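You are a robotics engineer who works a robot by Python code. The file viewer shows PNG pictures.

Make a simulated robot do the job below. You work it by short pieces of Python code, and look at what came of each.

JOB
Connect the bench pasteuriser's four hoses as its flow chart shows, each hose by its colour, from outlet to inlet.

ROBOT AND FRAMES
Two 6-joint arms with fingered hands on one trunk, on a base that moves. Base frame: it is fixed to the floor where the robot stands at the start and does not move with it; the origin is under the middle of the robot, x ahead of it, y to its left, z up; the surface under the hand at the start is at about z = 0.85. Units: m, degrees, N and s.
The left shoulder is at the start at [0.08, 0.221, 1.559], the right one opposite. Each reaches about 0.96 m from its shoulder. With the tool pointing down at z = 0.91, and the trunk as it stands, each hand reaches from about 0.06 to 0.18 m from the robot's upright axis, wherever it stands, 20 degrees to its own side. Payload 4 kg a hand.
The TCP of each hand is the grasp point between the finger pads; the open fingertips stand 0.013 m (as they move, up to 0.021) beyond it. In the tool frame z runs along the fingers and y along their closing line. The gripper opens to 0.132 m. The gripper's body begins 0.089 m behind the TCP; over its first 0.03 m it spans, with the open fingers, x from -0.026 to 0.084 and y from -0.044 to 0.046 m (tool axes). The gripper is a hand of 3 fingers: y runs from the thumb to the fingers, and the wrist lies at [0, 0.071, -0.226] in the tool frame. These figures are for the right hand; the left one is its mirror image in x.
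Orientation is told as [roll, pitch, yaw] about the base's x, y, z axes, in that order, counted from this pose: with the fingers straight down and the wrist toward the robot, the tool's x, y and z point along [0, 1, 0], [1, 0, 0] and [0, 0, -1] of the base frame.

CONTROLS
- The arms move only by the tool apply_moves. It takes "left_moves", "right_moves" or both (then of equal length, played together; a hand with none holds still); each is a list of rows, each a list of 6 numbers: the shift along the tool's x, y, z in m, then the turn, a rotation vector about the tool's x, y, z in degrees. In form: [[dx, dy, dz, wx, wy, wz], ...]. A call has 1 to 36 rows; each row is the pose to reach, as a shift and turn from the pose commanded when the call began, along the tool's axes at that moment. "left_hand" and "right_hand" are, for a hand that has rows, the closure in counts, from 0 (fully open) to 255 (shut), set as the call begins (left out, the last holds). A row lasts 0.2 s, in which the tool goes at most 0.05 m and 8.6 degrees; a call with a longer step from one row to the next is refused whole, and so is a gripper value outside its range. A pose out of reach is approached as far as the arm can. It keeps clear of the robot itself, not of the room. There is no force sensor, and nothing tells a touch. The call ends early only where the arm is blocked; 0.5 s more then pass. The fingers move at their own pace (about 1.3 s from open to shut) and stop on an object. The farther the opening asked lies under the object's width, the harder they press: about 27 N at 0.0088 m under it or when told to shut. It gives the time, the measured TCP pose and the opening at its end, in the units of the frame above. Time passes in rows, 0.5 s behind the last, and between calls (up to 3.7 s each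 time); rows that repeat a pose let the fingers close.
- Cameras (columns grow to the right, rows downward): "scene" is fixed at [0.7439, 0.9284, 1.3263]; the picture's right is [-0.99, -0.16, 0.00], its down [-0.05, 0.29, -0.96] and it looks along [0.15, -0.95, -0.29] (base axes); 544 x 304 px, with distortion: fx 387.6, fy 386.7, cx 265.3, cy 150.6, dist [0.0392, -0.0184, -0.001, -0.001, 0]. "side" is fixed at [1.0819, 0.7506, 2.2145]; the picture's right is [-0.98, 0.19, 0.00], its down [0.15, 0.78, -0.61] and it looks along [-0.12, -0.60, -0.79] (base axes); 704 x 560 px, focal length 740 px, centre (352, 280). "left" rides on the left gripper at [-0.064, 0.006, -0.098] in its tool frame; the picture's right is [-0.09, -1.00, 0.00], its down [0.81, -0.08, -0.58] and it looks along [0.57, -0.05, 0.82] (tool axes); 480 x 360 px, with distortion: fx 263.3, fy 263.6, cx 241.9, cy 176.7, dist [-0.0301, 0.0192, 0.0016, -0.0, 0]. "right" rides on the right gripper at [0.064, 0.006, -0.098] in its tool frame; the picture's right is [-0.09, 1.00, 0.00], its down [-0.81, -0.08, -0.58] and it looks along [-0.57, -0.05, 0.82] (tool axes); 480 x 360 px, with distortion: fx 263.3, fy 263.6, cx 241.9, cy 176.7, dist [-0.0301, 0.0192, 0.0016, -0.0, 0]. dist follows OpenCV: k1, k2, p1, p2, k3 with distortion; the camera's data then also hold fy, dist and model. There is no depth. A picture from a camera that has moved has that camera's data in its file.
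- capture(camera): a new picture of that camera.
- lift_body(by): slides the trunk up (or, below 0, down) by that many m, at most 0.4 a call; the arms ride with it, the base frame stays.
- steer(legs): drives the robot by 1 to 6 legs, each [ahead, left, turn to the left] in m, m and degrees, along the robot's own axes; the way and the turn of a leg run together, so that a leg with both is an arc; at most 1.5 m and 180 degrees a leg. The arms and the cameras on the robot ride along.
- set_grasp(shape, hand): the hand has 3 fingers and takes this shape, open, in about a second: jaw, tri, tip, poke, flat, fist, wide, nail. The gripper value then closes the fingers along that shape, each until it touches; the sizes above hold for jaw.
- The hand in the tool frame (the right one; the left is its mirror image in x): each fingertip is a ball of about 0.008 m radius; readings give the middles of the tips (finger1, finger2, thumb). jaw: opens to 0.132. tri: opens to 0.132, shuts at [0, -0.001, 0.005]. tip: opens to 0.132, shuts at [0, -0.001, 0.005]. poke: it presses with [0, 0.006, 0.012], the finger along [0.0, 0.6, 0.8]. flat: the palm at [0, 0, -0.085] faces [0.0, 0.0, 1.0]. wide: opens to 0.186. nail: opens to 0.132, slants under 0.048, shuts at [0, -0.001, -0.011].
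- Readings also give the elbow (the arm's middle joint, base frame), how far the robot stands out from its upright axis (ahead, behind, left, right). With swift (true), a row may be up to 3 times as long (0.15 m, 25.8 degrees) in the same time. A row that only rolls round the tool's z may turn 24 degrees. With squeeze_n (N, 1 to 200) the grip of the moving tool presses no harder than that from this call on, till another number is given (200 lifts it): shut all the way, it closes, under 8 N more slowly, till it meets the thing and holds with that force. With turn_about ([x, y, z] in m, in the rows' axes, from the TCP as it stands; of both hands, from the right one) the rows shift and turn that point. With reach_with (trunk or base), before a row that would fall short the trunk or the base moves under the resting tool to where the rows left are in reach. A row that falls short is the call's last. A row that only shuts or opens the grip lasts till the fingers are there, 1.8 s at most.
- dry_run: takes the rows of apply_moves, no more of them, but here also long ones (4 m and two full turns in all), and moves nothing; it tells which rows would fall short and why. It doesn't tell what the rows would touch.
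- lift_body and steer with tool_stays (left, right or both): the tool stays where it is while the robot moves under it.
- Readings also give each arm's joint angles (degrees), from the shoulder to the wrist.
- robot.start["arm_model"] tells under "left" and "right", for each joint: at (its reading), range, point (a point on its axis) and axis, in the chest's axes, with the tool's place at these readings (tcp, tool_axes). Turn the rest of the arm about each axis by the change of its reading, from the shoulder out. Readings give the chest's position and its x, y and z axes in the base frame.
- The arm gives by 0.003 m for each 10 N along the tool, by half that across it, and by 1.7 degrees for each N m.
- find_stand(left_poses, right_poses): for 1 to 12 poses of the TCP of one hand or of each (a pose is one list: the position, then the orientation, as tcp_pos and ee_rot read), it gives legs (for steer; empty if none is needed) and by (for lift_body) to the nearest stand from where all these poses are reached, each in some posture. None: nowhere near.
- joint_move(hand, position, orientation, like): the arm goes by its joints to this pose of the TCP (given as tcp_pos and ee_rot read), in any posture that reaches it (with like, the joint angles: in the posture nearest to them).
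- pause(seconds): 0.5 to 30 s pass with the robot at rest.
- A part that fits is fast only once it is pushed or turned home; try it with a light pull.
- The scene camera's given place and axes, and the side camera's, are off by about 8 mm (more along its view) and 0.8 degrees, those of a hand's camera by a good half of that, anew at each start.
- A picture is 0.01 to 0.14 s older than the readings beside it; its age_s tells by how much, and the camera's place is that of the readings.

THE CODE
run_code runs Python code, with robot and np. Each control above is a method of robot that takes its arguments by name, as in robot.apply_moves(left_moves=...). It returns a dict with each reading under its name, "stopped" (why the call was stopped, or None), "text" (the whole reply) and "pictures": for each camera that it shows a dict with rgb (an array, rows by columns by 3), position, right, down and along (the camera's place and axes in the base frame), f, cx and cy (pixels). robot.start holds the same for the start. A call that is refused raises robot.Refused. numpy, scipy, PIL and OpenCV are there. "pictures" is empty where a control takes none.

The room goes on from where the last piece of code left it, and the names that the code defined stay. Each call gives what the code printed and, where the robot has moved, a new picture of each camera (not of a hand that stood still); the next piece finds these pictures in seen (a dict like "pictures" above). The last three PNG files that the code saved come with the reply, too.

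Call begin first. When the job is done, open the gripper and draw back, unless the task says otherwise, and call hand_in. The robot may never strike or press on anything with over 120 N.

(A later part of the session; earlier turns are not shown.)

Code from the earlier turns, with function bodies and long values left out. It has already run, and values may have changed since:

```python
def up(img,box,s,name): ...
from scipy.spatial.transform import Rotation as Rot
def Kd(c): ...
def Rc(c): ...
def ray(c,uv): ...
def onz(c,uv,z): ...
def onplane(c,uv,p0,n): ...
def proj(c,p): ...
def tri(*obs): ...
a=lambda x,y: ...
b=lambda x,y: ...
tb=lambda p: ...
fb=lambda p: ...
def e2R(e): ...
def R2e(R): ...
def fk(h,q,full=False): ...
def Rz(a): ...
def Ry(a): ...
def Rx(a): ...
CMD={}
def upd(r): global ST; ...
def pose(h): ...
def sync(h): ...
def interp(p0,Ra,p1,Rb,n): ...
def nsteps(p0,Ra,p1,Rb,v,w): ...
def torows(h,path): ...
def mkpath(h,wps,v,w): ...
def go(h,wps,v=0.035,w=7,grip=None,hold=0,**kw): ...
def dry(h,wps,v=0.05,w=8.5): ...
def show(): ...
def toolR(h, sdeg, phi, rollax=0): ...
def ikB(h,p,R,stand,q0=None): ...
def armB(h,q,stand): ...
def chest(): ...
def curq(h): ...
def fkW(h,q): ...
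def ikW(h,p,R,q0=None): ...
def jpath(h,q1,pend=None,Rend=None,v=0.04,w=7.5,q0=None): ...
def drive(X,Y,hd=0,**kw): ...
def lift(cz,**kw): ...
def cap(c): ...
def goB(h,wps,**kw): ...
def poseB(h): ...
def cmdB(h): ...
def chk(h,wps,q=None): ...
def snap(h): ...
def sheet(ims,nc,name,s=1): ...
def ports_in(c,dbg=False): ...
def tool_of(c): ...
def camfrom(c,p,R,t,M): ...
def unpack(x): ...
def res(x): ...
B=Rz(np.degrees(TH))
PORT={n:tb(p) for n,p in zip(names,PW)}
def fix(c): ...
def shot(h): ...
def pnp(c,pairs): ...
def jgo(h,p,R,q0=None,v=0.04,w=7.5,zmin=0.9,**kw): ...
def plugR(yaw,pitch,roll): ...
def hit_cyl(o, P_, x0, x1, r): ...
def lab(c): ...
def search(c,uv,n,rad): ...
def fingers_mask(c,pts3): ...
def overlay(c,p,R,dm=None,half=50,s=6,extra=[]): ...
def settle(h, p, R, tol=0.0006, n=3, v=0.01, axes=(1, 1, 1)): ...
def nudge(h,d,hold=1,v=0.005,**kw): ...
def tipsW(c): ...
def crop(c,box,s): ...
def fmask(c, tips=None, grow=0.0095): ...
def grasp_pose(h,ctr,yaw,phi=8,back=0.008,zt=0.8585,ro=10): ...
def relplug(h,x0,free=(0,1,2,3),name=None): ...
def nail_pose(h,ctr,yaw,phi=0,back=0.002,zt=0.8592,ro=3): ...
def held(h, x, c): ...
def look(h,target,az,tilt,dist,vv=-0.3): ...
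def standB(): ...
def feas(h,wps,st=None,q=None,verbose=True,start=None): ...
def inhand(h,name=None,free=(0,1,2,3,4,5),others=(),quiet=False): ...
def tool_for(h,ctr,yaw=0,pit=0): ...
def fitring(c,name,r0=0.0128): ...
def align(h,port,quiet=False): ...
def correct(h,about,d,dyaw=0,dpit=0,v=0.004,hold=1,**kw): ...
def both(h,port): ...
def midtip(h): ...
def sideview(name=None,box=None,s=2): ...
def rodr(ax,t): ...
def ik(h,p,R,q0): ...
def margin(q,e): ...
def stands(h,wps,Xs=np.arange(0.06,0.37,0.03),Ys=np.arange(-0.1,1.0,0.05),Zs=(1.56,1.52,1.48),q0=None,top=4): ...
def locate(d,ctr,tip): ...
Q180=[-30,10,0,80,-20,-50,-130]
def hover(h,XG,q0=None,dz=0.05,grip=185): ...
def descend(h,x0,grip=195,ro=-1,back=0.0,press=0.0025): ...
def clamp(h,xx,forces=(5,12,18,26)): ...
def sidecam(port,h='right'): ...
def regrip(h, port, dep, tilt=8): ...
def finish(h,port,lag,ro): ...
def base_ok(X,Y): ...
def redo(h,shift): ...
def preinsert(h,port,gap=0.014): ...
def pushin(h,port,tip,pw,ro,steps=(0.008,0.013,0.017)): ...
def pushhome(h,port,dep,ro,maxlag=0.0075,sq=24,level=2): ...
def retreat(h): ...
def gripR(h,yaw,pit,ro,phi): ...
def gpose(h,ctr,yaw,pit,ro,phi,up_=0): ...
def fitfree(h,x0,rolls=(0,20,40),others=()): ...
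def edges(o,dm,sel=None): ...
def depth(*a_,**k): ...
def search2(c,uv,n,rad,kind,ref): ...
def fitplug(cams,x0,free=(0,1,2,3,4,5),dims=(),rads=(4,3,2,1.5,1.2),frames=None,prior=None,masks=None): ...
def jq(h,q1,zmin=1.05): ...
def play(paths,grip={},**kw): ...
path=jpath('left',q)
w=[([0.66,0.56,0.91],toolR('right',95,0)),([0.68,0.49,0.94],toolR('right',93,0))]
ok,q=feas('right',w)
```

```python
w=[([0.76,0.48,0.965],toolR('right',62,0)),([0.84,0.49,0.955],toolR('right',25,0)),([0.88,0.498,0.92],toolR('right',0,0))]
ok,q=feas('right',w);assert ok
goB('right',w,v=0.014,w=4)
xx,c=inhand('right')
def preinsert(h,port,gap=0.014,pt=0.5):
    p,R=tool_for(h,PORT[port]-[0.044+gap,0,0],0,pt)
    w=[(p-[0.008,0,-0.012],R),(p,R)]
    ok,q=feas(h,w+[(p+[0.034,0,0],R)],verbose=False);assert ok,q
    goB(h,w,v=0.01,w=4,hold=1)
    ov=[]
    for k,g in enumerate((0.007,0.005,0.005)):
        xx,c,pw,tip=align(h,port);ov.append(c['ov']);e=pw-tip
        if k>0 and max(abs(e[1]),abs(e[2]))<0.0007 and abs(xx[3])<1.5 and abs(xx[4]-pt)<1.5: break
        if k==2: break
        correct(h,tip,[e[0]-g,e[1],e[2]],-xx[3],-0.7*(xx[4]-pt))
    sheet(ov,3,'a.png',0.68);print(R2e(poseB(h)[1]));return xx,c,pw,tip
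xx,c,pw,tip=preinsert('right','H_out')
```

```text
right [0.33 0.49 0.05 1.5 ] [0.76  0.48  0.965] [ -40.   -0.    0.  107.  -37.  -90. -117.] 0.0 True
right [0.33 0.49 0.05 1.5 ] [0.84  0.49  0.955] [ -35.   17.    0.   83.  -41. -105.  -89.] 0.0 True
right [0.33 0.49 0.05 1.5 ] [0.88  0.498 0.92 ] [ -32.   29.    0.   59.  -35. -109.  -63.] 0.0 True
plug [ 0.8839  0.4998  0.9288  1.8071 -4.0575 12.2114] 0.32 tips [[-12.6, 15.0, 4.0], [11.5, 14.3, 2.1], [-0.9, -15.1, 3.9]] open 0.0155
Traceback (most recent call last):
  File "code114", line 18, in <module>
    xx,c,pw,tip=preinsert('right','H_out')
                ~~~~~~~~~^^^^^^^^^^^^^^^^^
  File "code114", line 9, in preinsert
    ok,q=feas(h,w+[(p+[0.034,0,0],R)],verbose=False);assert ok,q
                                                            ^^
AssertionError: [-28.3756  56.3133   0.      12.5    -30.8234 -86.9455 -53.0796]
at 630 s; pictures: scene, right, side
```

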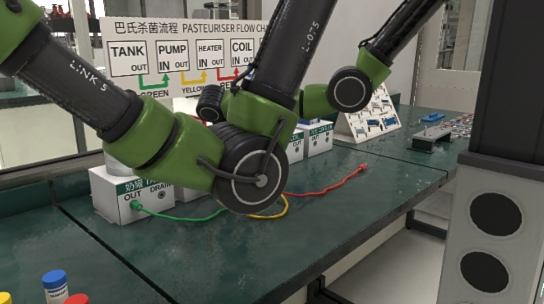

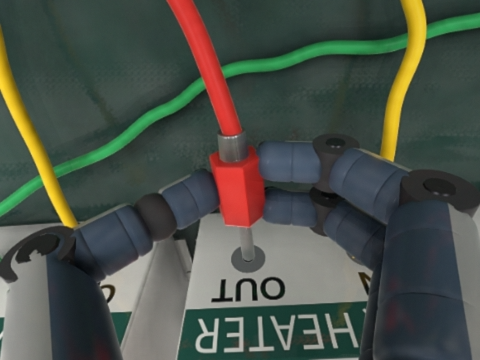

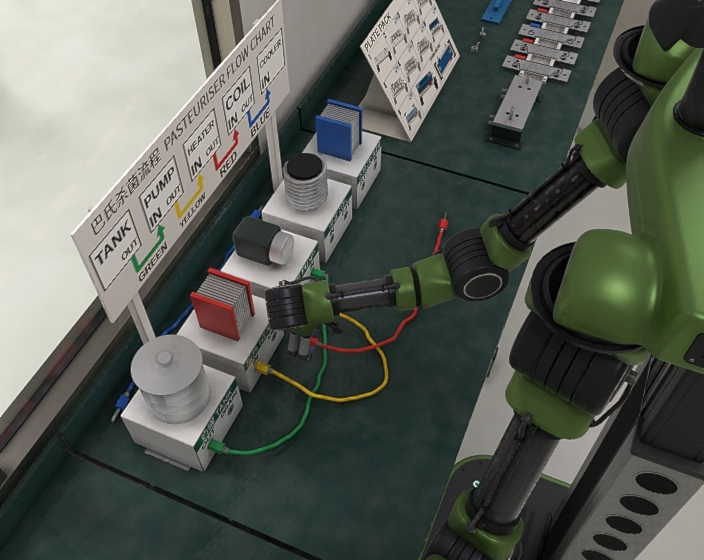

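```python
goB('right',[([0.895,0.497,0.90],toolR('right',-1,-1))],v=0.01)
print(ikB('right',*cmdB('right'),(0.33,0.49,0,1.465),curq('right')),ikB('right',[0.945,0.498,0.888],toolR('right',0,-4),(0.33,0.49,0,1.465),curq('right')))
lift(1.465,tool_stays='right');show()
wl=[([0.80,0.90,1.08],toolR('left',-10,28)),([0.86,0.78,1.03],toolR('left',-45,42)),([0.912,0.66,0.965],toolR('left',-64,55))]
q1,e1=ikW('left',fb(wl[0][0]),B@wl[0][1],[20,5,0,120,-30,-90,-110]);print(q1,e1)
feas('left',wl[1:],q=q1,start=(np.array(wl[0][0]),wl[0][1]))
print(np.array([tb(a_) for a_,b_ in jpath('left',q1)])[::3])
```

```text
(array([ -31.3689,   32.2335,    0.    ,   56.6423,  -34.6585, -110.0366,  -64.0336]), np.float64(6.63522834027473e-05)) (array([-28.5705,  51.2949,   0.    ,  19.2929, -32.6457, -94.7315, -58.5709]), np.float64(0.0013732468380597976))
left B [0.492  1.2633 1.1367] rot [ 29.5   0.5 -21.2] open 0.0353 q [75.5, 19.9, 0.0, 114.2, -37.1, -97.8, -103.5]
right B [0.8979 0.4992 0.9001] rot [ 1.1  0.2 89.2] open 0.0155 q [-31.4, 32.4, 0.0, 56.8, -35.0, -110.1, -64.3]
robot B [0.3298 0.4915] 0.04516820549254419 chest z 1.4647 t 632.4
[  26.2706   -2.4186    0.      132.4256  -17.856   -85.4739 -121.9945] 0.00010381464482694509
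left [0.33 0.49 0.05 1.46] [0.86 0.78 1.03] [  23.   -7.    0.  122.   15.  -62. -143.] 0.0 True
left [0.33 0.49 0.05 1.46] [0.912 0.66  0.965] [  13.   -2.    0.   99.   41.  -45. -161.] 0.0 True
[[0.5275 1.2487 1.1304]
 [0.6242 1.1906 1.1134]
 [0.7024 1.1149 1.0996]
 [0.7594 1.0269 1.0891]
 [0.7937 0.9321 1.0817]]
at 632 s; pictures: scene, right, left, side
```

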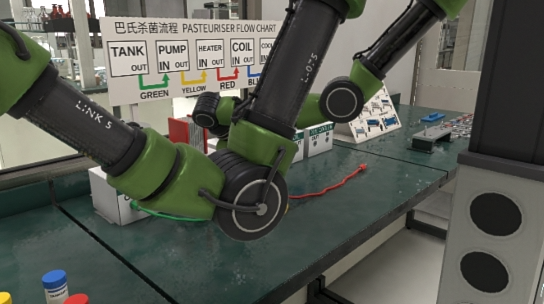

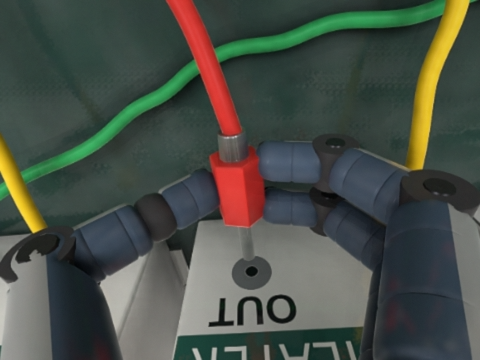

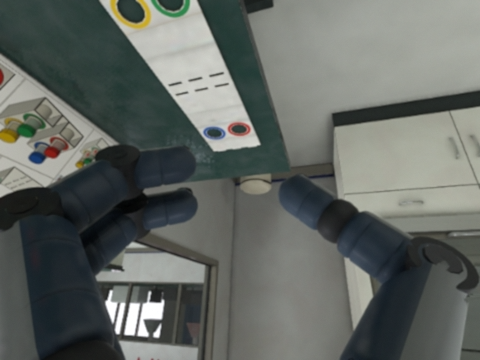

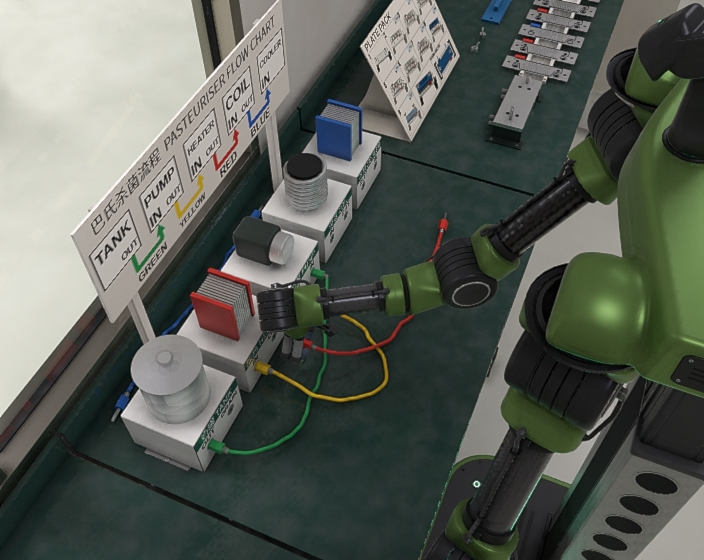

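```python
wl[2]=([0.905,0.66,0.965],toolR('left',-64,55))
jgo('left',*wl[0],q1,zmin=1.05)
goB('left',wl[1:],v=0.025,w=6,grip=200)
xx,c,pw,tip=align('right','H_out');e=pw-tip
correct('right',tip,[e[0]-0.014,e[1],e[2]],-xx[3],-0.5*xx[4])
xx,c,pw,tip=both('right','H_out');print(R2e(poseB('right')[1]))
```

```text
plug [ 0.8977  0.4985  0.9099  0.9009 -0.475  20.182 ] 0.33 tips [[-11.4, 14.0, 1.8], [12.1, 14.3, 1.6], [-0.6, -14.2, 3.4]] open 0.0148
H_out [ 0.   0.4 -0.7] tip-port mm [-27.9   0.8  11. ] yaw,pitch [ 0.9 -0.5]
plug [ 0.913   0.4988  0.898   0.2665 -0.5595 21.4942] 0.26 tips [[-11.9, 14.1, 2.6], [11.6, 14.3, 2.3], [-1.1, -14.2, 4.0]] open 0.0148
H_out [ 0.   0.9 -0.9] tip-port mm [-12.7   0.3  -0.7] yaw,pitch [ 0.3 -0.6]
[ 1.2    -0.1    88.6452]
at 644 s; pictures: scene, right, left, side, a.png
```

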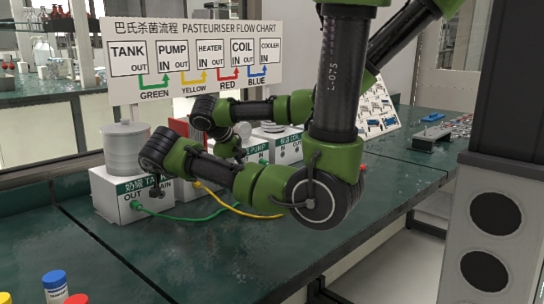

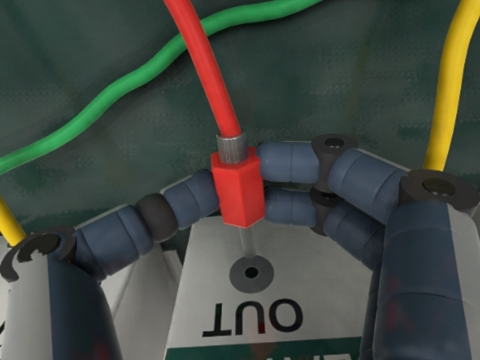

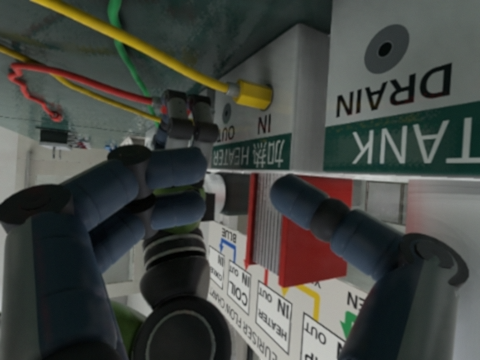

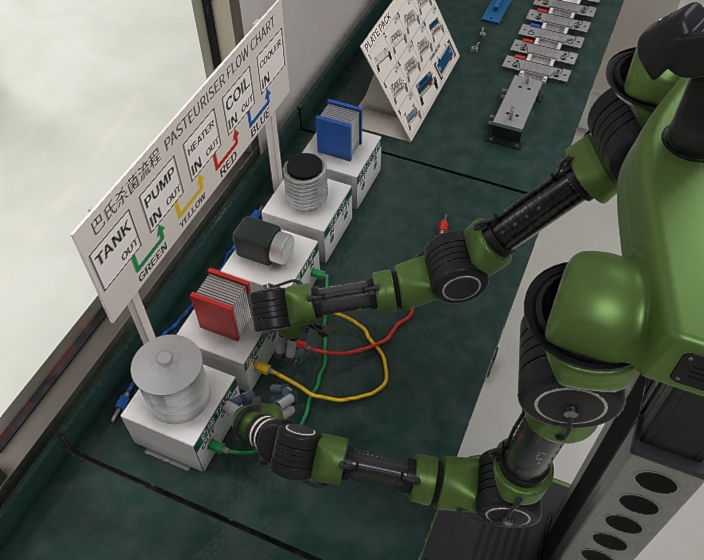

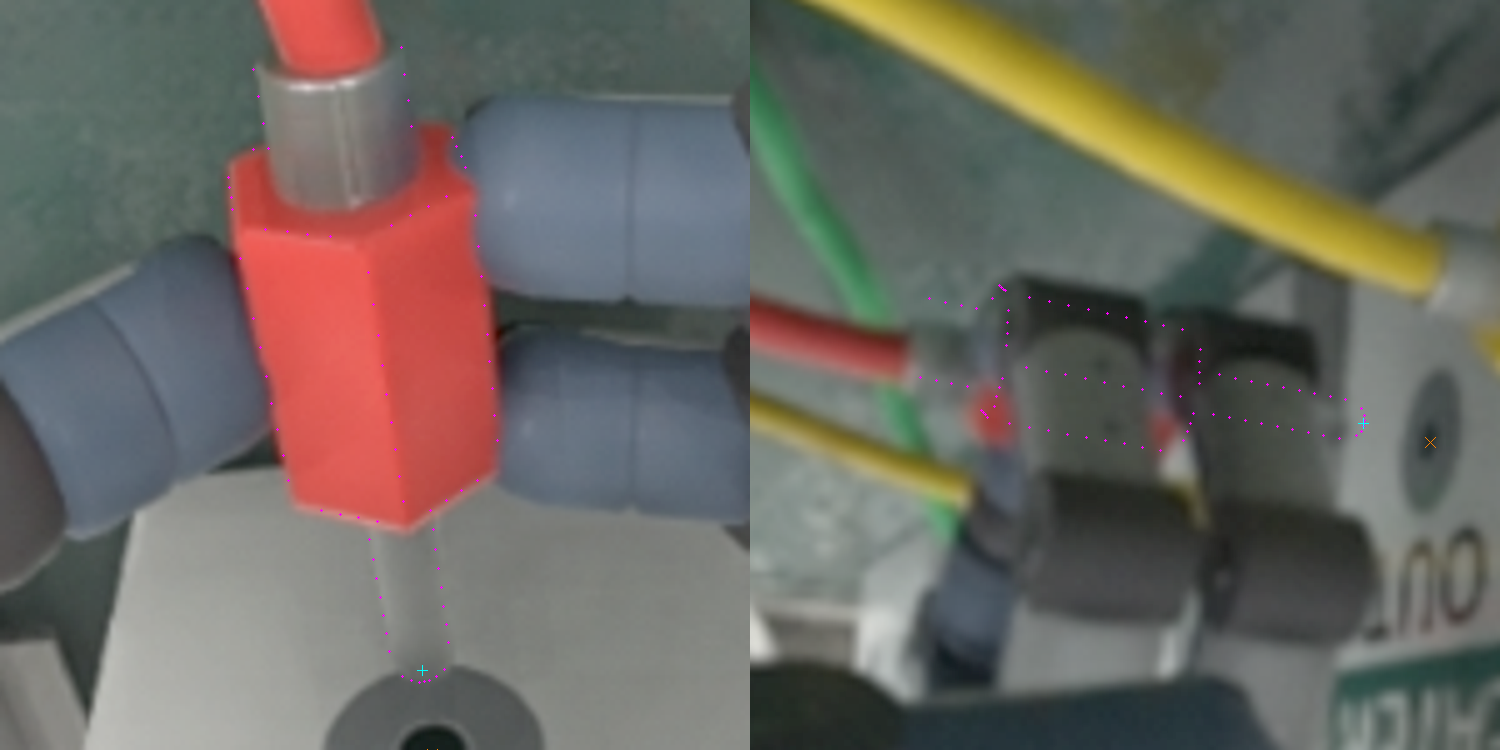

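```python
correct('right',tip,[0.009,-0.0003,-0.0004],-0.3,-1.3)
xx,c,pw,tip=both('right','H_out')
```

```text
plug [ 0.9226  0.4992  0.897   0.2904 -3.7979 23.5279] 0.29 tips [[-11.8, 14.2, 3.3], [11.7, 14.2, 2.2], [-1.1, -14.1, 4.4]] open 0.0148
H_out [ 0.   1.4 -0. ] tip-port mm [-3.1  0.1 -0.1] yaw,pitch [ 0.3 -3.8]
at 651 s; pictures: scene, right, side, a.png
```

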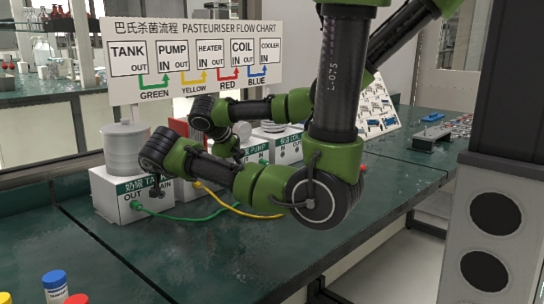

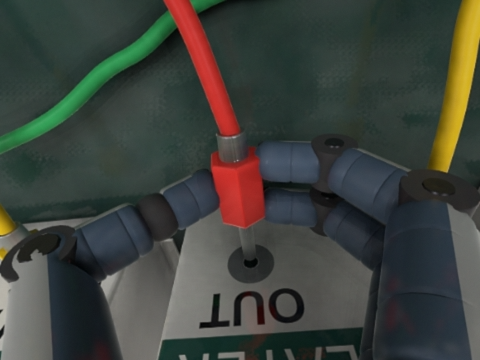

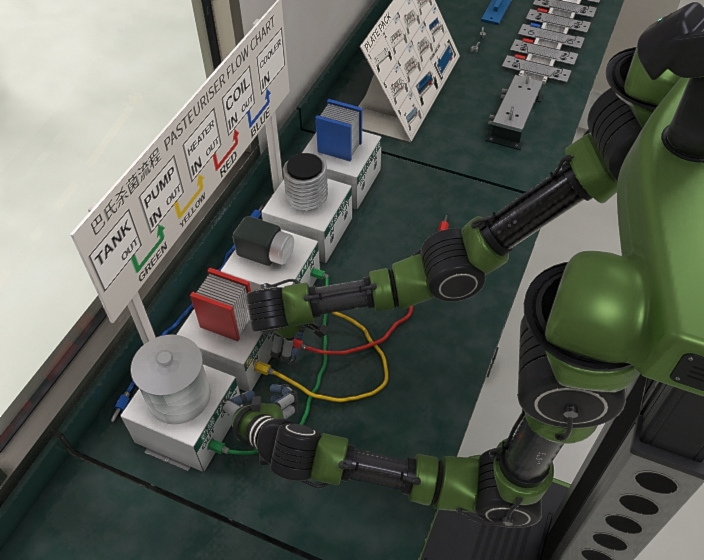

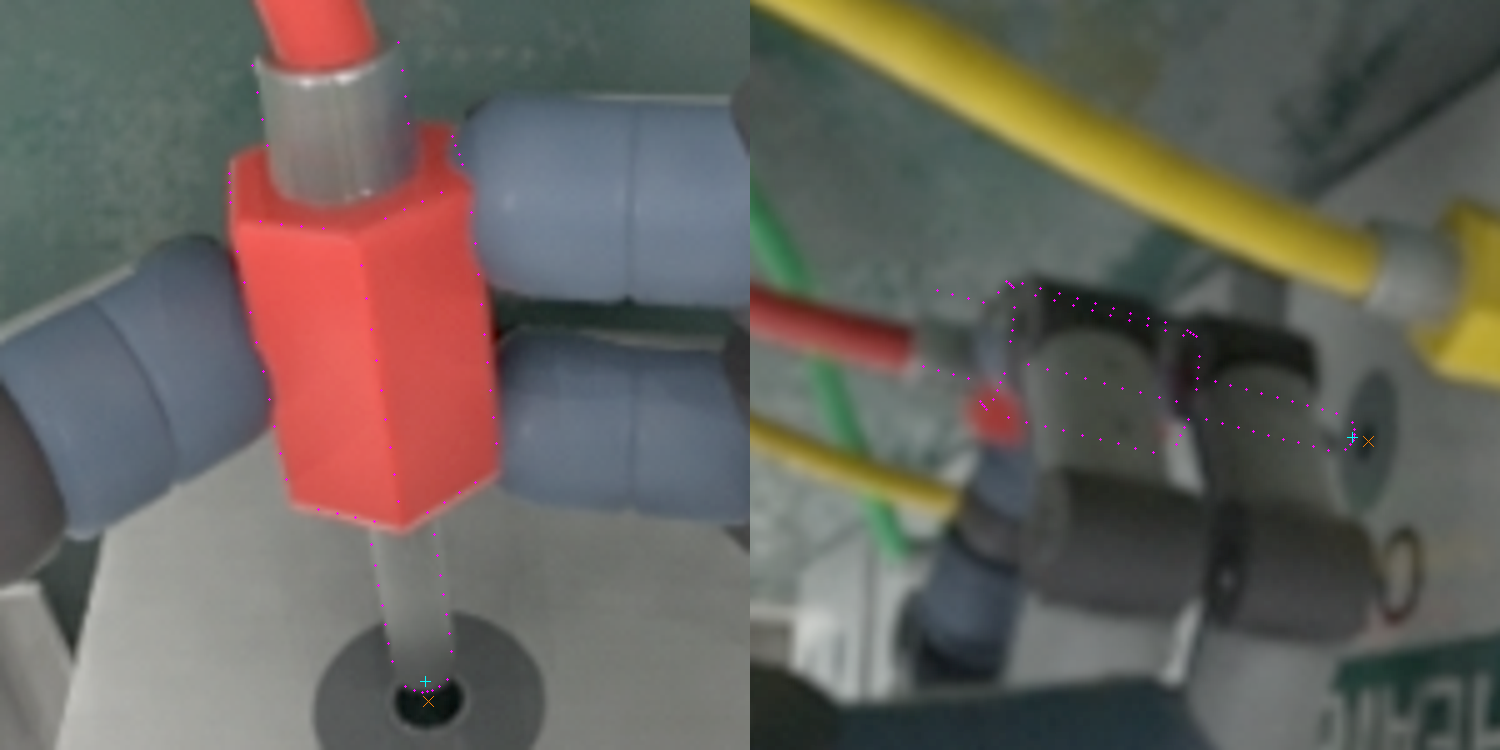

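```python
correct('right',tip,[0,0,-0.0003],0,1.8,hold=0)
dep,xx,lag=pushin('right','H_out',tip-[0.001,0,0],pw,xx[5],steps=(0.007,0.012))
```

```text
depth 5.7 by hand 6.8 lag [0.2 0.4 0.2] open 0.0147 yaw,roll [-0.1 26.3]
depth 10.9 by hand 11.3 lag [ 0.7 -0.3 -0.5] open 0.0146 yaw,roll [-0.1 26.9]
at 660 s; pictures: scene, right, side, a.png
```

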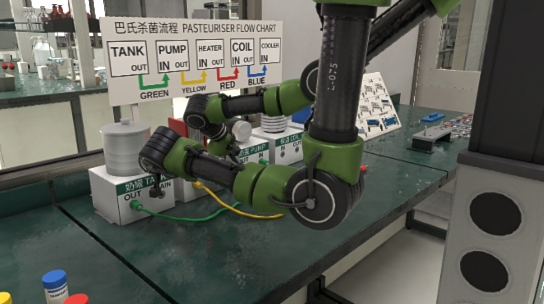

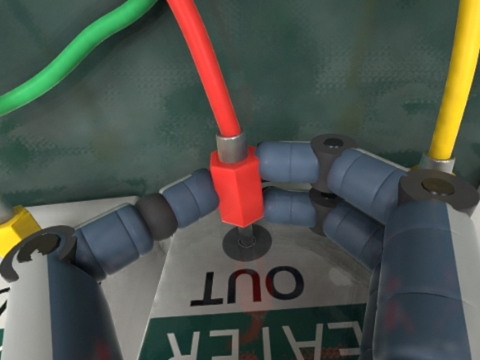

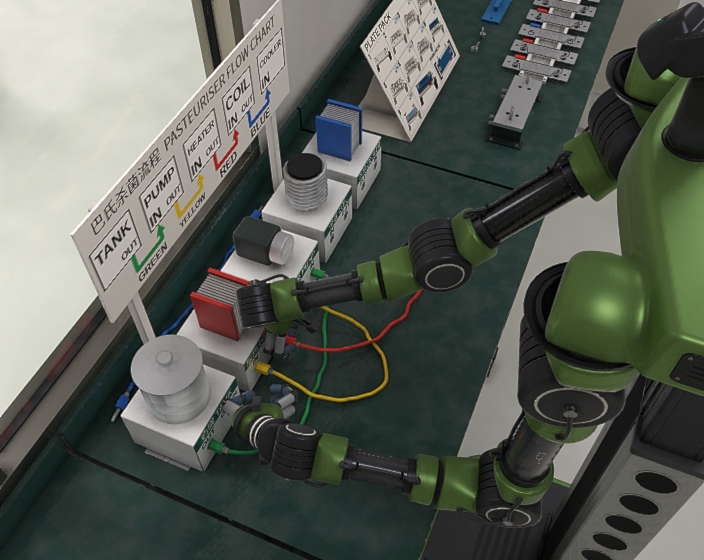

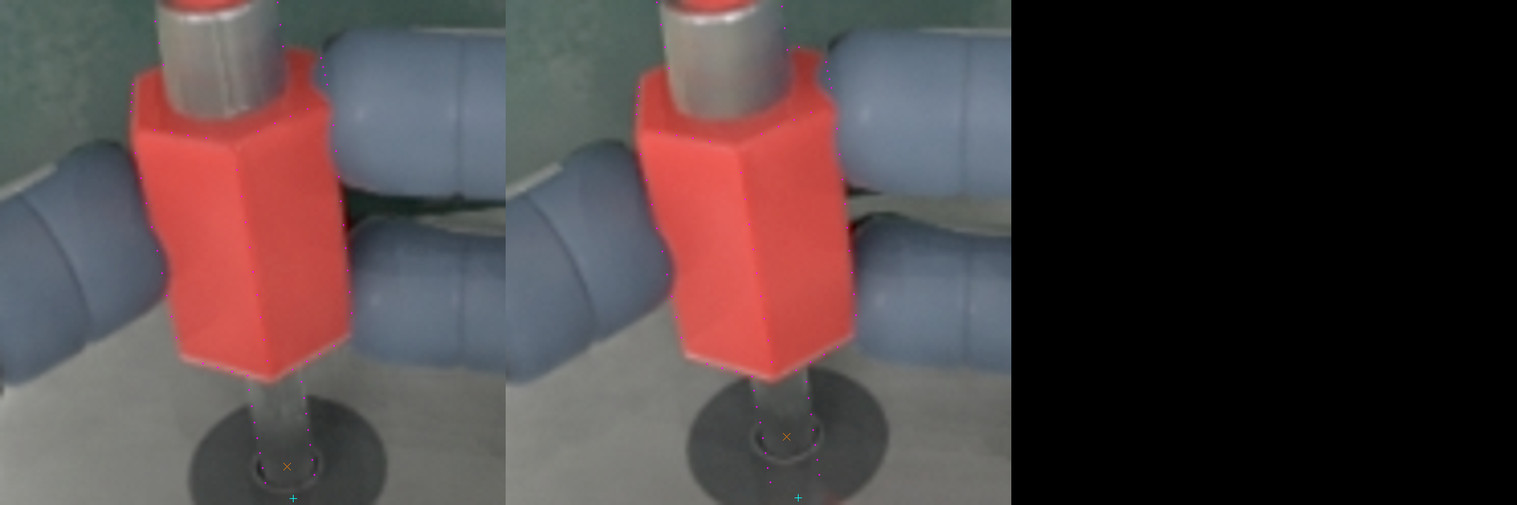

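```python
import inspect
dep,xx,c=regrip('right','H_out',dep);print(dep,xx)
sheet([c['ov']],1,'a.png',1.0)
```

```text
H_out depth mm 8.3 yaw,roll [  0.9 -36.8] score 4.23
H_out depth mm 7.1 yaw,roll [  1.3 -37. ] score 4.03
mid rel plug [-9.6  0.7 -0.9]
7.120308107603557 [  0.9328   0.4979   0.8989   1.3351   0.     -36.9806]
at 666 s; pictures: scene, right, side, a.png
```

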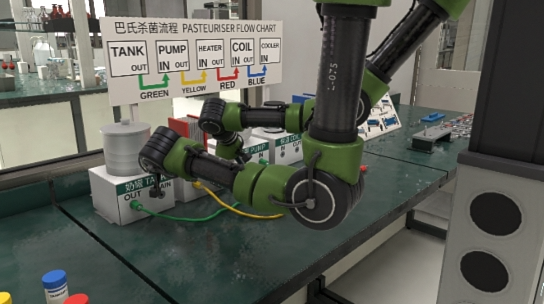

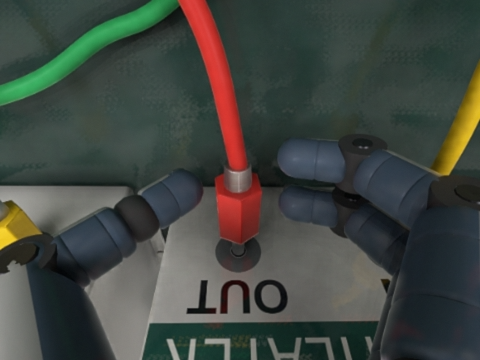

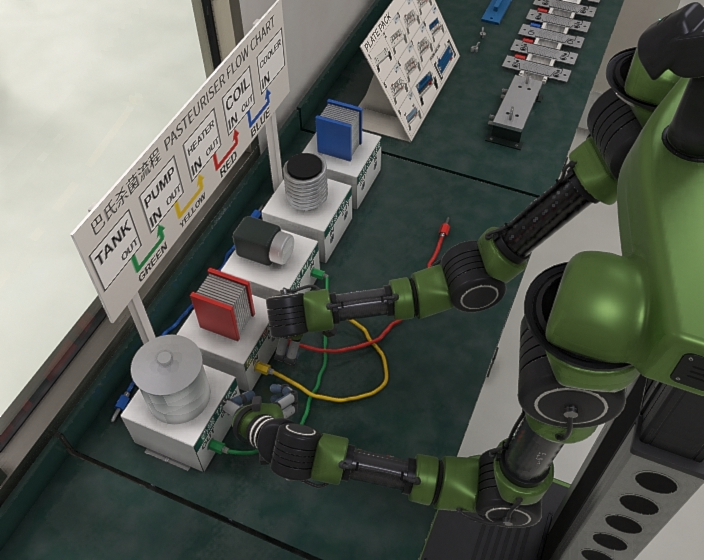

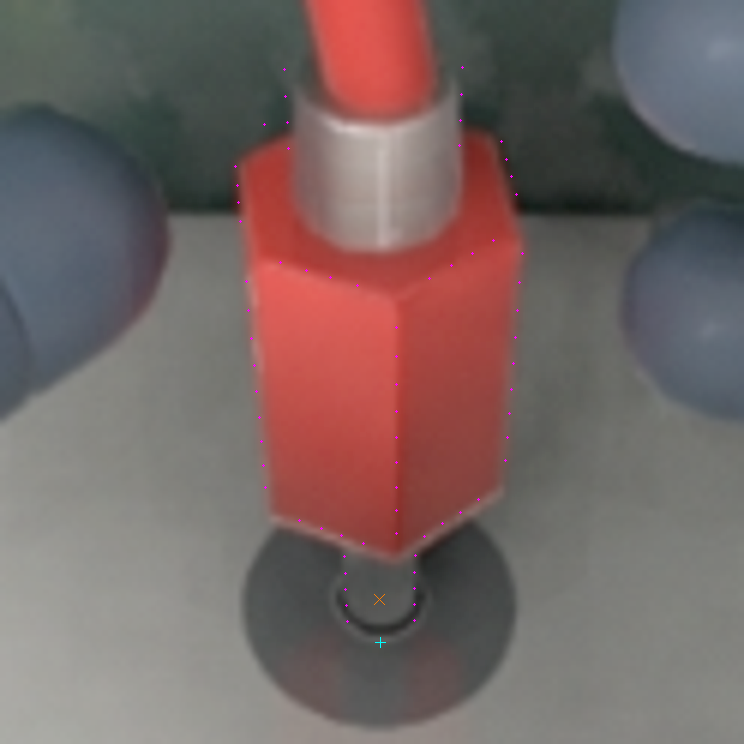

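```python
dep,xx,lag=pushhome('right','H_out',dep,xx[5],level=1)
```

```text
depth 13.4 by hand 11.2 lag [0.9 0.3 0.3] open 0.0131 yaw,roll [ -0.7 -37.7]
depth 17.0 by hand 15.8 lag [1.3 0.9 0.5] open 0.0131 yaw,roll [ -0.6 -37.6]
depth 18.7 by hand 17.3 lag [4.8 1.  1.4] open 0.0132 yaw,roll [ -0.1 -38.1]
depth 25.2 by hand 23.5 lag [3.7 1.8 0.1] open 0.0132 yaw,roll [  0.2 -38.2]
depth 29.5 by hand 27.1 lag [3.3 1.9 1.9] open 0.0132 yaw,roll [ -0.1 -37.7]
depth 30.0 by hand 28.5 lag [4.  0.9 0.8] open 0.0132 yaw,roll [ -1.  -38.6]
depth 29.9 by hand 28.8 lag [5.7 1.  1.1] open 0.0132 yaw,roll [ -0.1 -37.5]
at 678 s; pictures: scene, right, side, a.png
```

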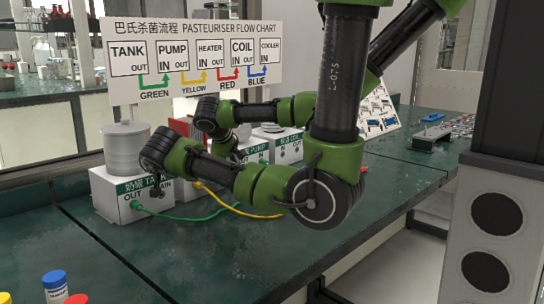

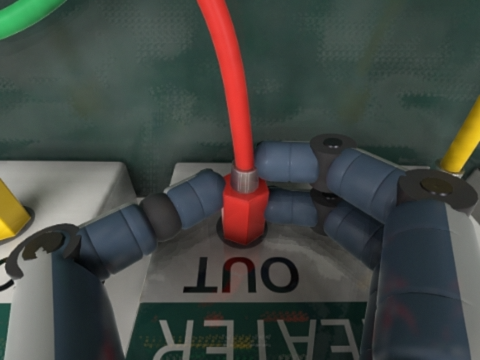

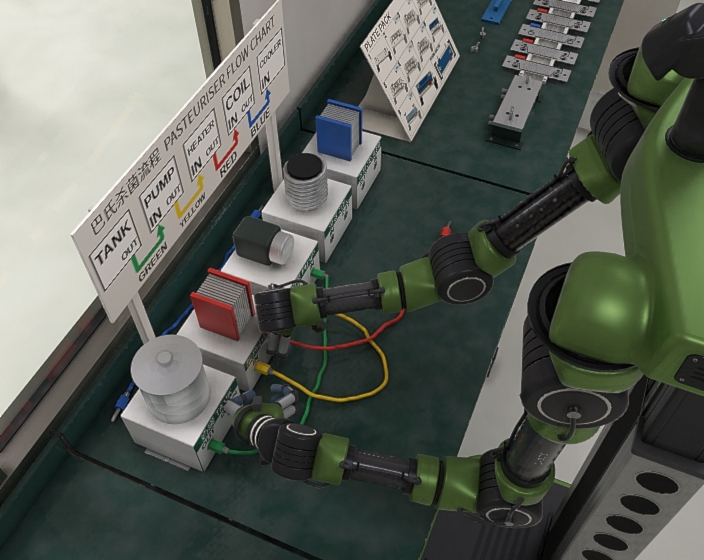

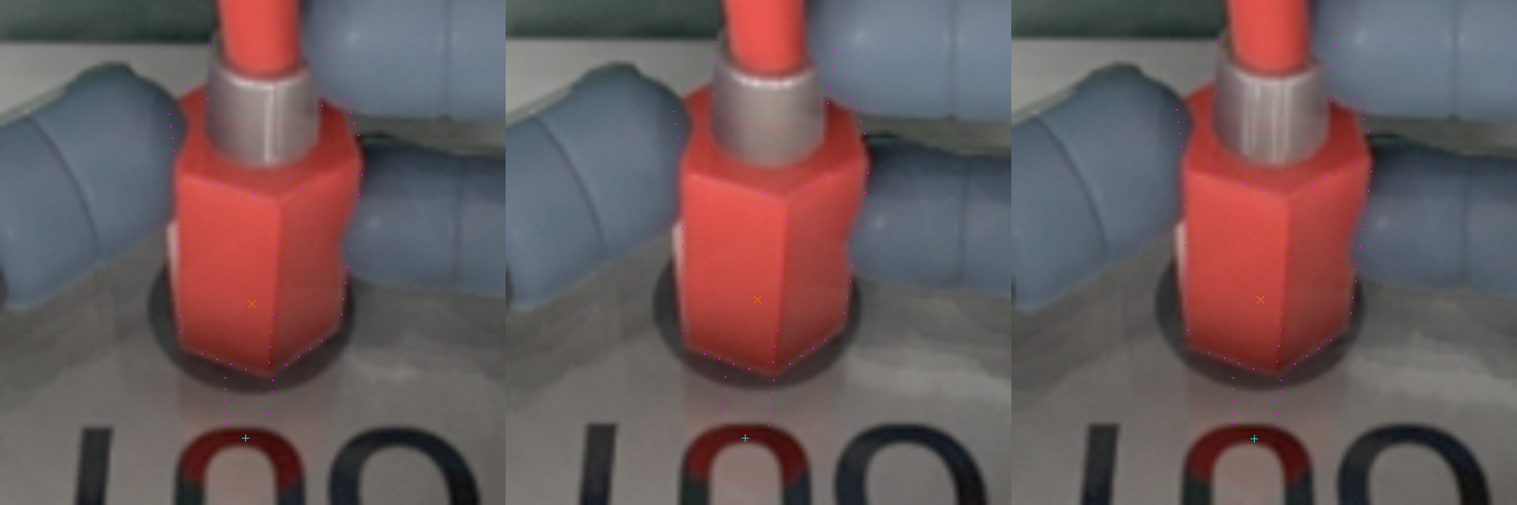

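```python
d2=finish('right','H_out',lag*[1,.5,.5],xx[5]);print(d2)
cl=shot('left')
import PIL.Image as I
im=I.fromarray(cl['rgb']).resize((960,720),I.BICUBIC);im.save('b.png')
```

```text
H_out depth mm 29.7 yaw,roll [ -0.5 -38.4] score 3.77
H_out depth mm 29.5 yaw,roll [  0.2 -37.7] score 3.81
hand went back 4.8
29.5403024401788
at 687 s; pictures: scene, right, side, a.png, b.png
```

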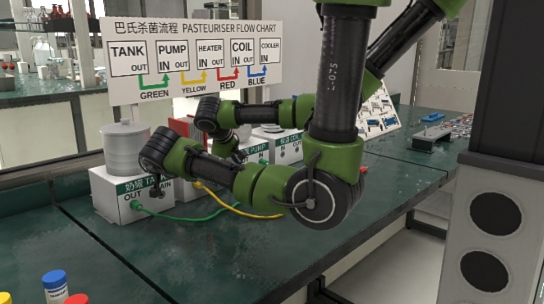

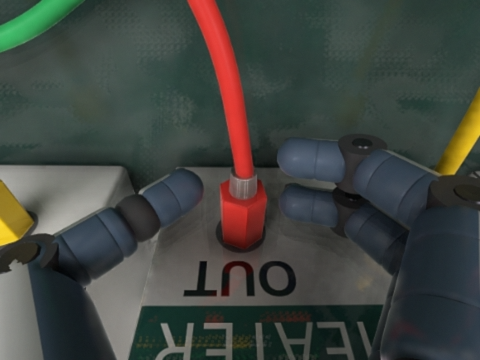

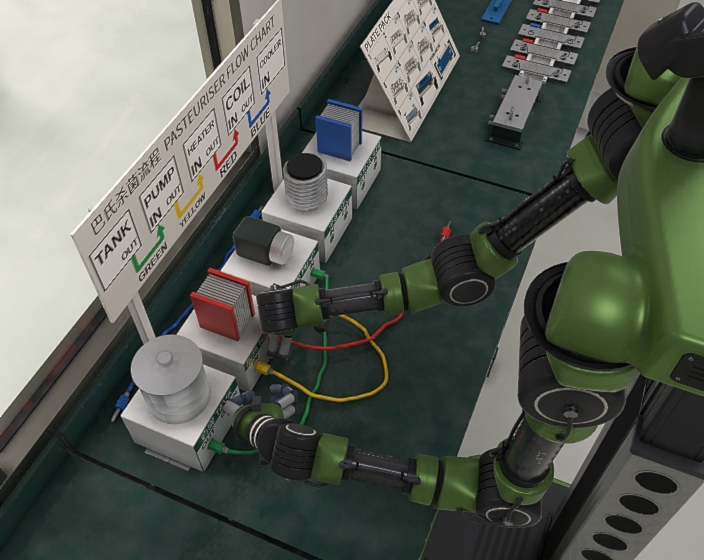

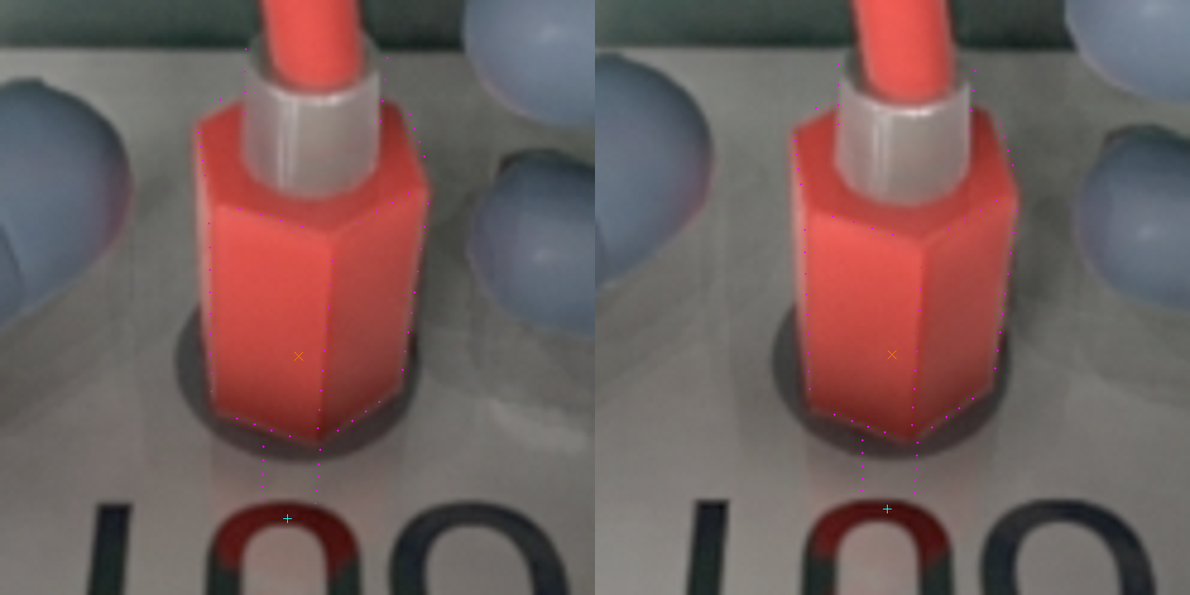

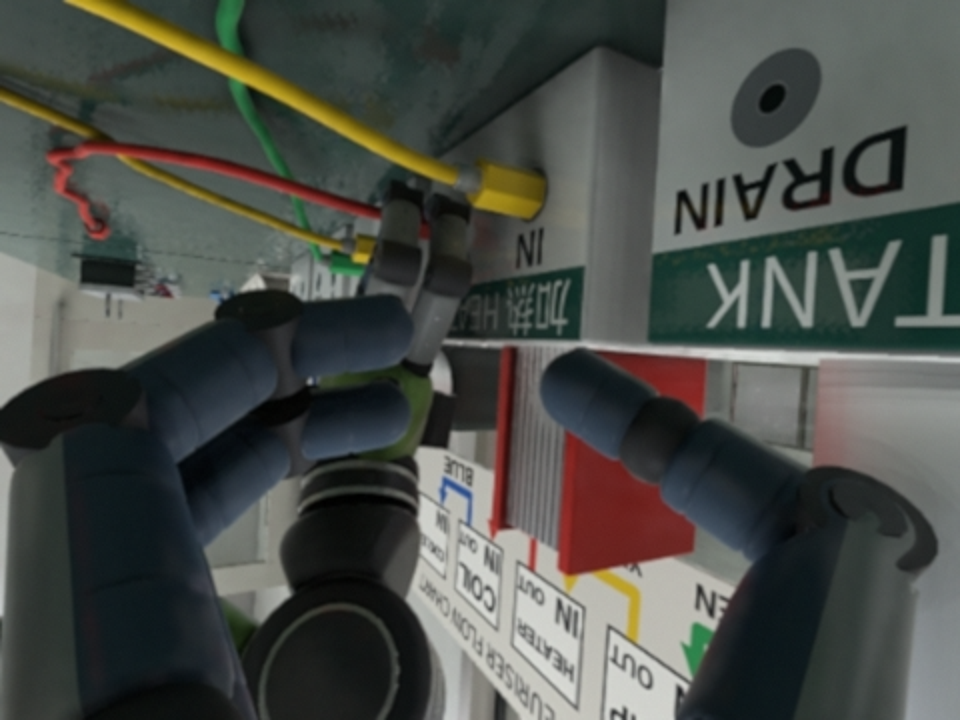

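```python
retreat('right')
cl=shot('left')
im=I.fromarray(cl['rgb'][40:180,130:330]).resize((1000,700),I.BICUBIC);im.save('b.png')
goB('left',[(np.array([0.86,0.78,1.03]),toolR('left',-45,42)),(np.array([0.80,0.90,1.08]),toolR('left',-10,28))],v=0.04,w=8)
print(Q180)
```

```text
[-30, 10, 0, 80, -20, -50, -130]
at 694 s; pictures: scene, right, left, side, b.png
```

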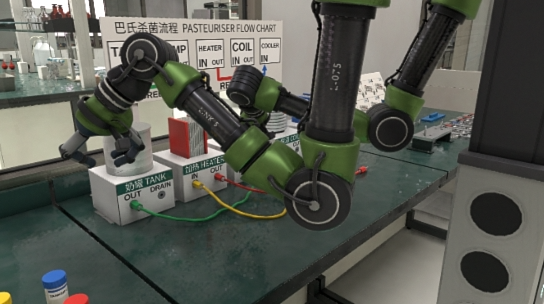

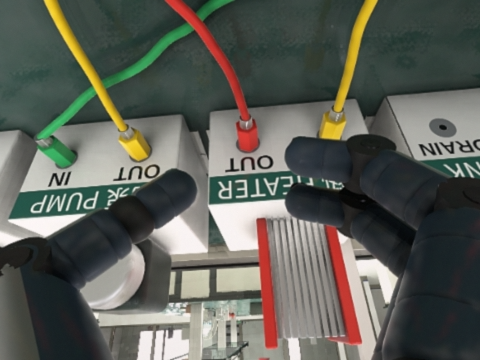

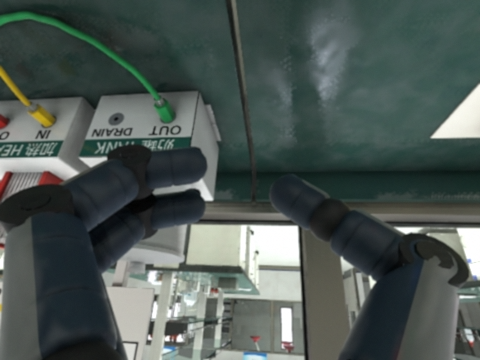

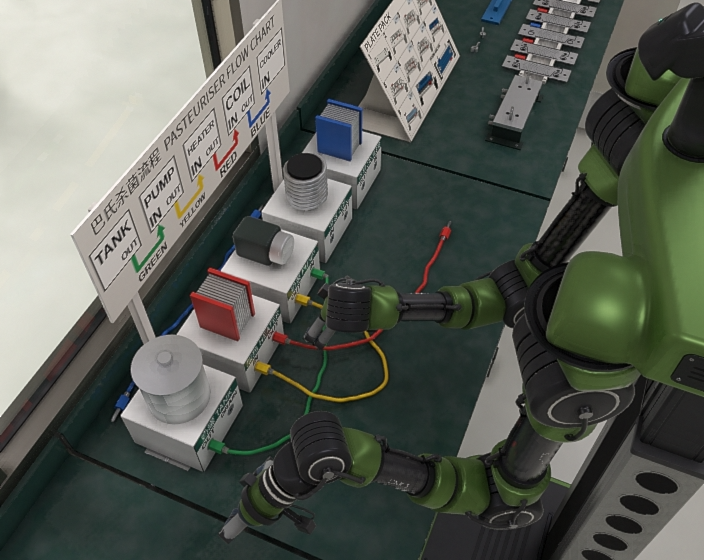

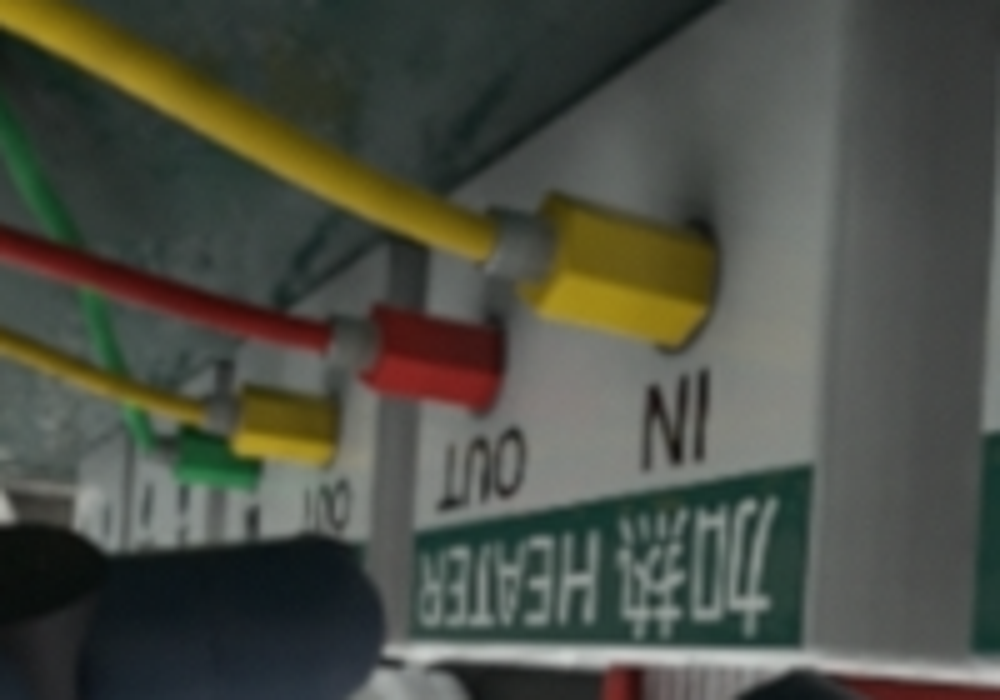

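```python
d=sideview('a.png',(415,205,475,265),12)
print(standB(),curq('left').round(0),curq('right').round(0))
print(poseB('left')[0],poseB('right')[0])
```

```text
(np.float64(0.3298484084062461), np.float64(0.4915048600694262), np.float64(0.04516820549254419), 1.4654) [  27.   -3.    0.  134.  -17.  -86. -122.] [ -40.   14.    0.   98.  -50. -114.  -61.]
[0.798  0.8981 1.0829] [0.8588 0.4954 0.9977]
at 694 s; pictures: a.png
```

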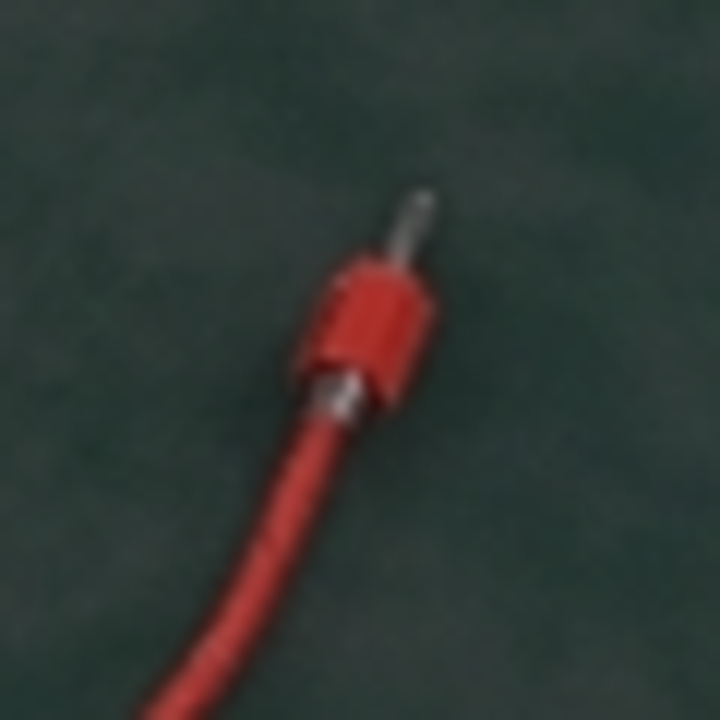

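```python
XG=locate(d,(415+368/12-.5,205+333/12-.5),(415+425/12-.5,205+190/12-.5));print(XG)
gp,gR=nail_pose('left',XG,XG[3],back=0,ro=-1)
Ci=PORT['C_in']
wps=[(gp+[0,0,0.09],gR),(gp,gR),(gp+[0,0,0.05],gR),(np.array([0.84,0.12,0.91]),toolR('left',-45,0,1)),(np.array([0.90,Ci[1],0.89]),toolR('left',0,0,1)),(np.array([0.94,Ci[1],0.89]),toolR('left',0,0,1))]
for st in [(0.32,0.2,0,1.56),(0.32,0.2,0,1.52),(0.32,0.2,0,1.47),(0.28,0.2,0,1.5),(0.35,0.2,0,1.52)]:
    q,e=ikB('left',*wps[0],st,Q180);print(st,q.round(0),e)
    feas('left',wps[1:],st,q,start=wps[0])
```

```text
[  0.7352   0.0447   0.859  -87.3802   0.       0.    ]
(0.32, 0.2, 0, 1.56) [ -56.   13.    0.   77.  -36.  -69. -115.] 3.971775878128865e-05
left [0.32 0.2  0.   1.56] [0.7354 0.0447 0.8477] [ -56.   17.    0.   55.  -42.  -56. -102.] 0.0 True
left [0.32 0.2  0.   1.56] [0.7354 0.0447 0.8977] [ -56.   14.    0.   68.  -38.  -64. -110.] 0.0 True
left [0.32 0.2  0.   1.56] [0.84 0.12 0.91] [-42.  26.   0.  53. -42. -80. -84.] 0.0 True
left [0.32 0.2  0.   1.56] [0.9    0.1984 0.89  ] [-31.  56.   0.  12. -35. -74. -41.] 73.1 False
left [0.32 0.2  0.   1.56] [0.94   0.1984 0.89  ] [-29.  62.   0.  12. -35. -72. -42.] 73.1 False
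(0.32, 0.2, 0, 1.52) [ -56.   12.    0.   84.  -35.  -75. -119.] 2.538393281467279e-05
left [0.32 0.2  0.   1.52] [0.7354 0.0447 0.8477] [ -56.   14.    0.   66.  -39.  -62. -109.] 0.0 True
left [0.32 0.2  0.   1.52] [0.7354 0.0447 0.8977] [ -56.   13.    0.   77.  -36.  -69. -115.] 0.0 True
left [0.32 0.2  0.   1.52] [0.84 0.12 0.91] [-42.  24.   0.  63. -41. -86. -90.] 0.0 True
left [0.32 0.2  0.   1.52] [0.9    0.1984 0.89  ] [-31.  39.   0.  32. -34. -95. -55.] 0.0 True
left [0.32 0.2  0.   1.52] [0.94   0.1984 0.89  ] [-29.  53.   0.  12. -34. -84. -51.] 44.6 False
(0.32, 0.2, 0, 1.47) [ -56.   13.    0.   92.  -34.  -82. -124.] 2.999793512267327e-05
left [0.32 0.2  0.   1.47] [0.7354 0.0447 0.8477] [ -56.   13.    0.   77.  -36.  -69. -115.] 0.0 True
left [0.32 0.2  0.   1.47] [0.7354 0.0447 0.8977] [ -56.   12.    0.   86.  -35.  -76. -120.] 0.0 True
left [0.32 0.2  0.   1.47] [0.84 0.12 0.91] [-42.  23.   0.  73. -41. -92. -96.] 0.0 True
left [0.32 0.2  0.   1.47] [0.9    0.1984 0.89  ] [ -31.   35.    0.   50.  -36. -105.  -63.] 0.0 True
left [0.32 0.2  0.   1.47] [0.94   0.1984 0.89  ] [-29.  45.   0.  30. -35. -97. -59.] 0.0 True
(0.28, 0.2, 0, 1.5) [ -52.   16.    0.   82.  -33.  -74. -123.] 1.319495855648811e-05
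left [0.28 0.2  0.   1.5 ] [0.7354 0.0447 0.8477] [ -52.   18.    0.   65.  -37.  -61. -114.] 0.0 True
left [0.28 0.2  0.   1.5 ] [0.7354 0.0447 0.8977] [ -52.   16.    0.   75.  -35.  -69. -119.] 0.0 True
left [0.28 0.2  0.   1.5 ] [0.84 0.12 0.91] [-40.  29.   0.  58. -41. -84. -92.] 0.0 True
left [0.28 0.2  0.   1.5 ] [0.9    0.1984 0.89  ] [-29.  55.   0.  12. -35. -85. -50.] 100.9 False
left [0.28 0.2  0.   1.5 ] [0.94   0.1984 0.89  ] [-27.  69.   0.  12. -36. -73. -45.] 108.3 False
(0.35, 0.2, 0, 1.52) [ -59.   10.    0.   88.  -36.  -77. -117.] 4.0692692652151905e-05
left [0.35 0.2  0.   1.52] [0.7354 0.0447 0.8477] [ -59.   11.    0.   70.  -39.  -65. -107.] 0.0 True
left [0.35 0.2  0.   1.52] [0.7354 0.0447 0.8977] [ -59.   10.    0.   80.  -37.  -72. -113.] 0.0 True
left [0.35 0.2  0.   1.52] [0.84 0.12 0.91] [-45.  20.   0.  69. -41. -89. -89.] 0.0 True
left [0.35 0.2  0.   1.52] [0.9    0.1984 0.89  ] [ -32.   32.    0.   47.  -34. -101.  -57.] 0.0 True
left [0.35 0.2  0.   1.52] [0.94   0.1984 0.89  ] [-30.  44.   0.  25. -34. -92. -53.] 0.0 True
at 694 s; pictures: none, as the robot has not moved
```

```python
w=[(np.array([0.80,0.40,1.08]),toolR('right',0,28)),(np.array([0.76,0.10,1.14]),toolR('right',10,30))]
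ok,q=feas('right',w);assert ok
goB('right',w,v=0.045,w=8)
lift(1.49)
print(armB('right',curq('right'),standB()).round(2));print(armB('left',curq('left'),standB()).round(2))
drive(0.33,0.205);print(standB())
```

```text
right [0.33 0.49 0.05 1.47] [0.8  0.4  1.08] [ -35.    3.    0.  126.  -57. -115.  -78.] 21.4 False
right [0.33 0.49 0.05 1.47] [0.76 0.1  1.14] [  28.   -3.    0.  145.  -16.  -95. -125.] 21.4 False
Traceback (most recent call last):
  File "code126", line 2, in <module>
    ok,q=feas('right',w);assert ok
                                ^^
AssertionError
at 694 s; pictures: none, as the robot has not moved
```

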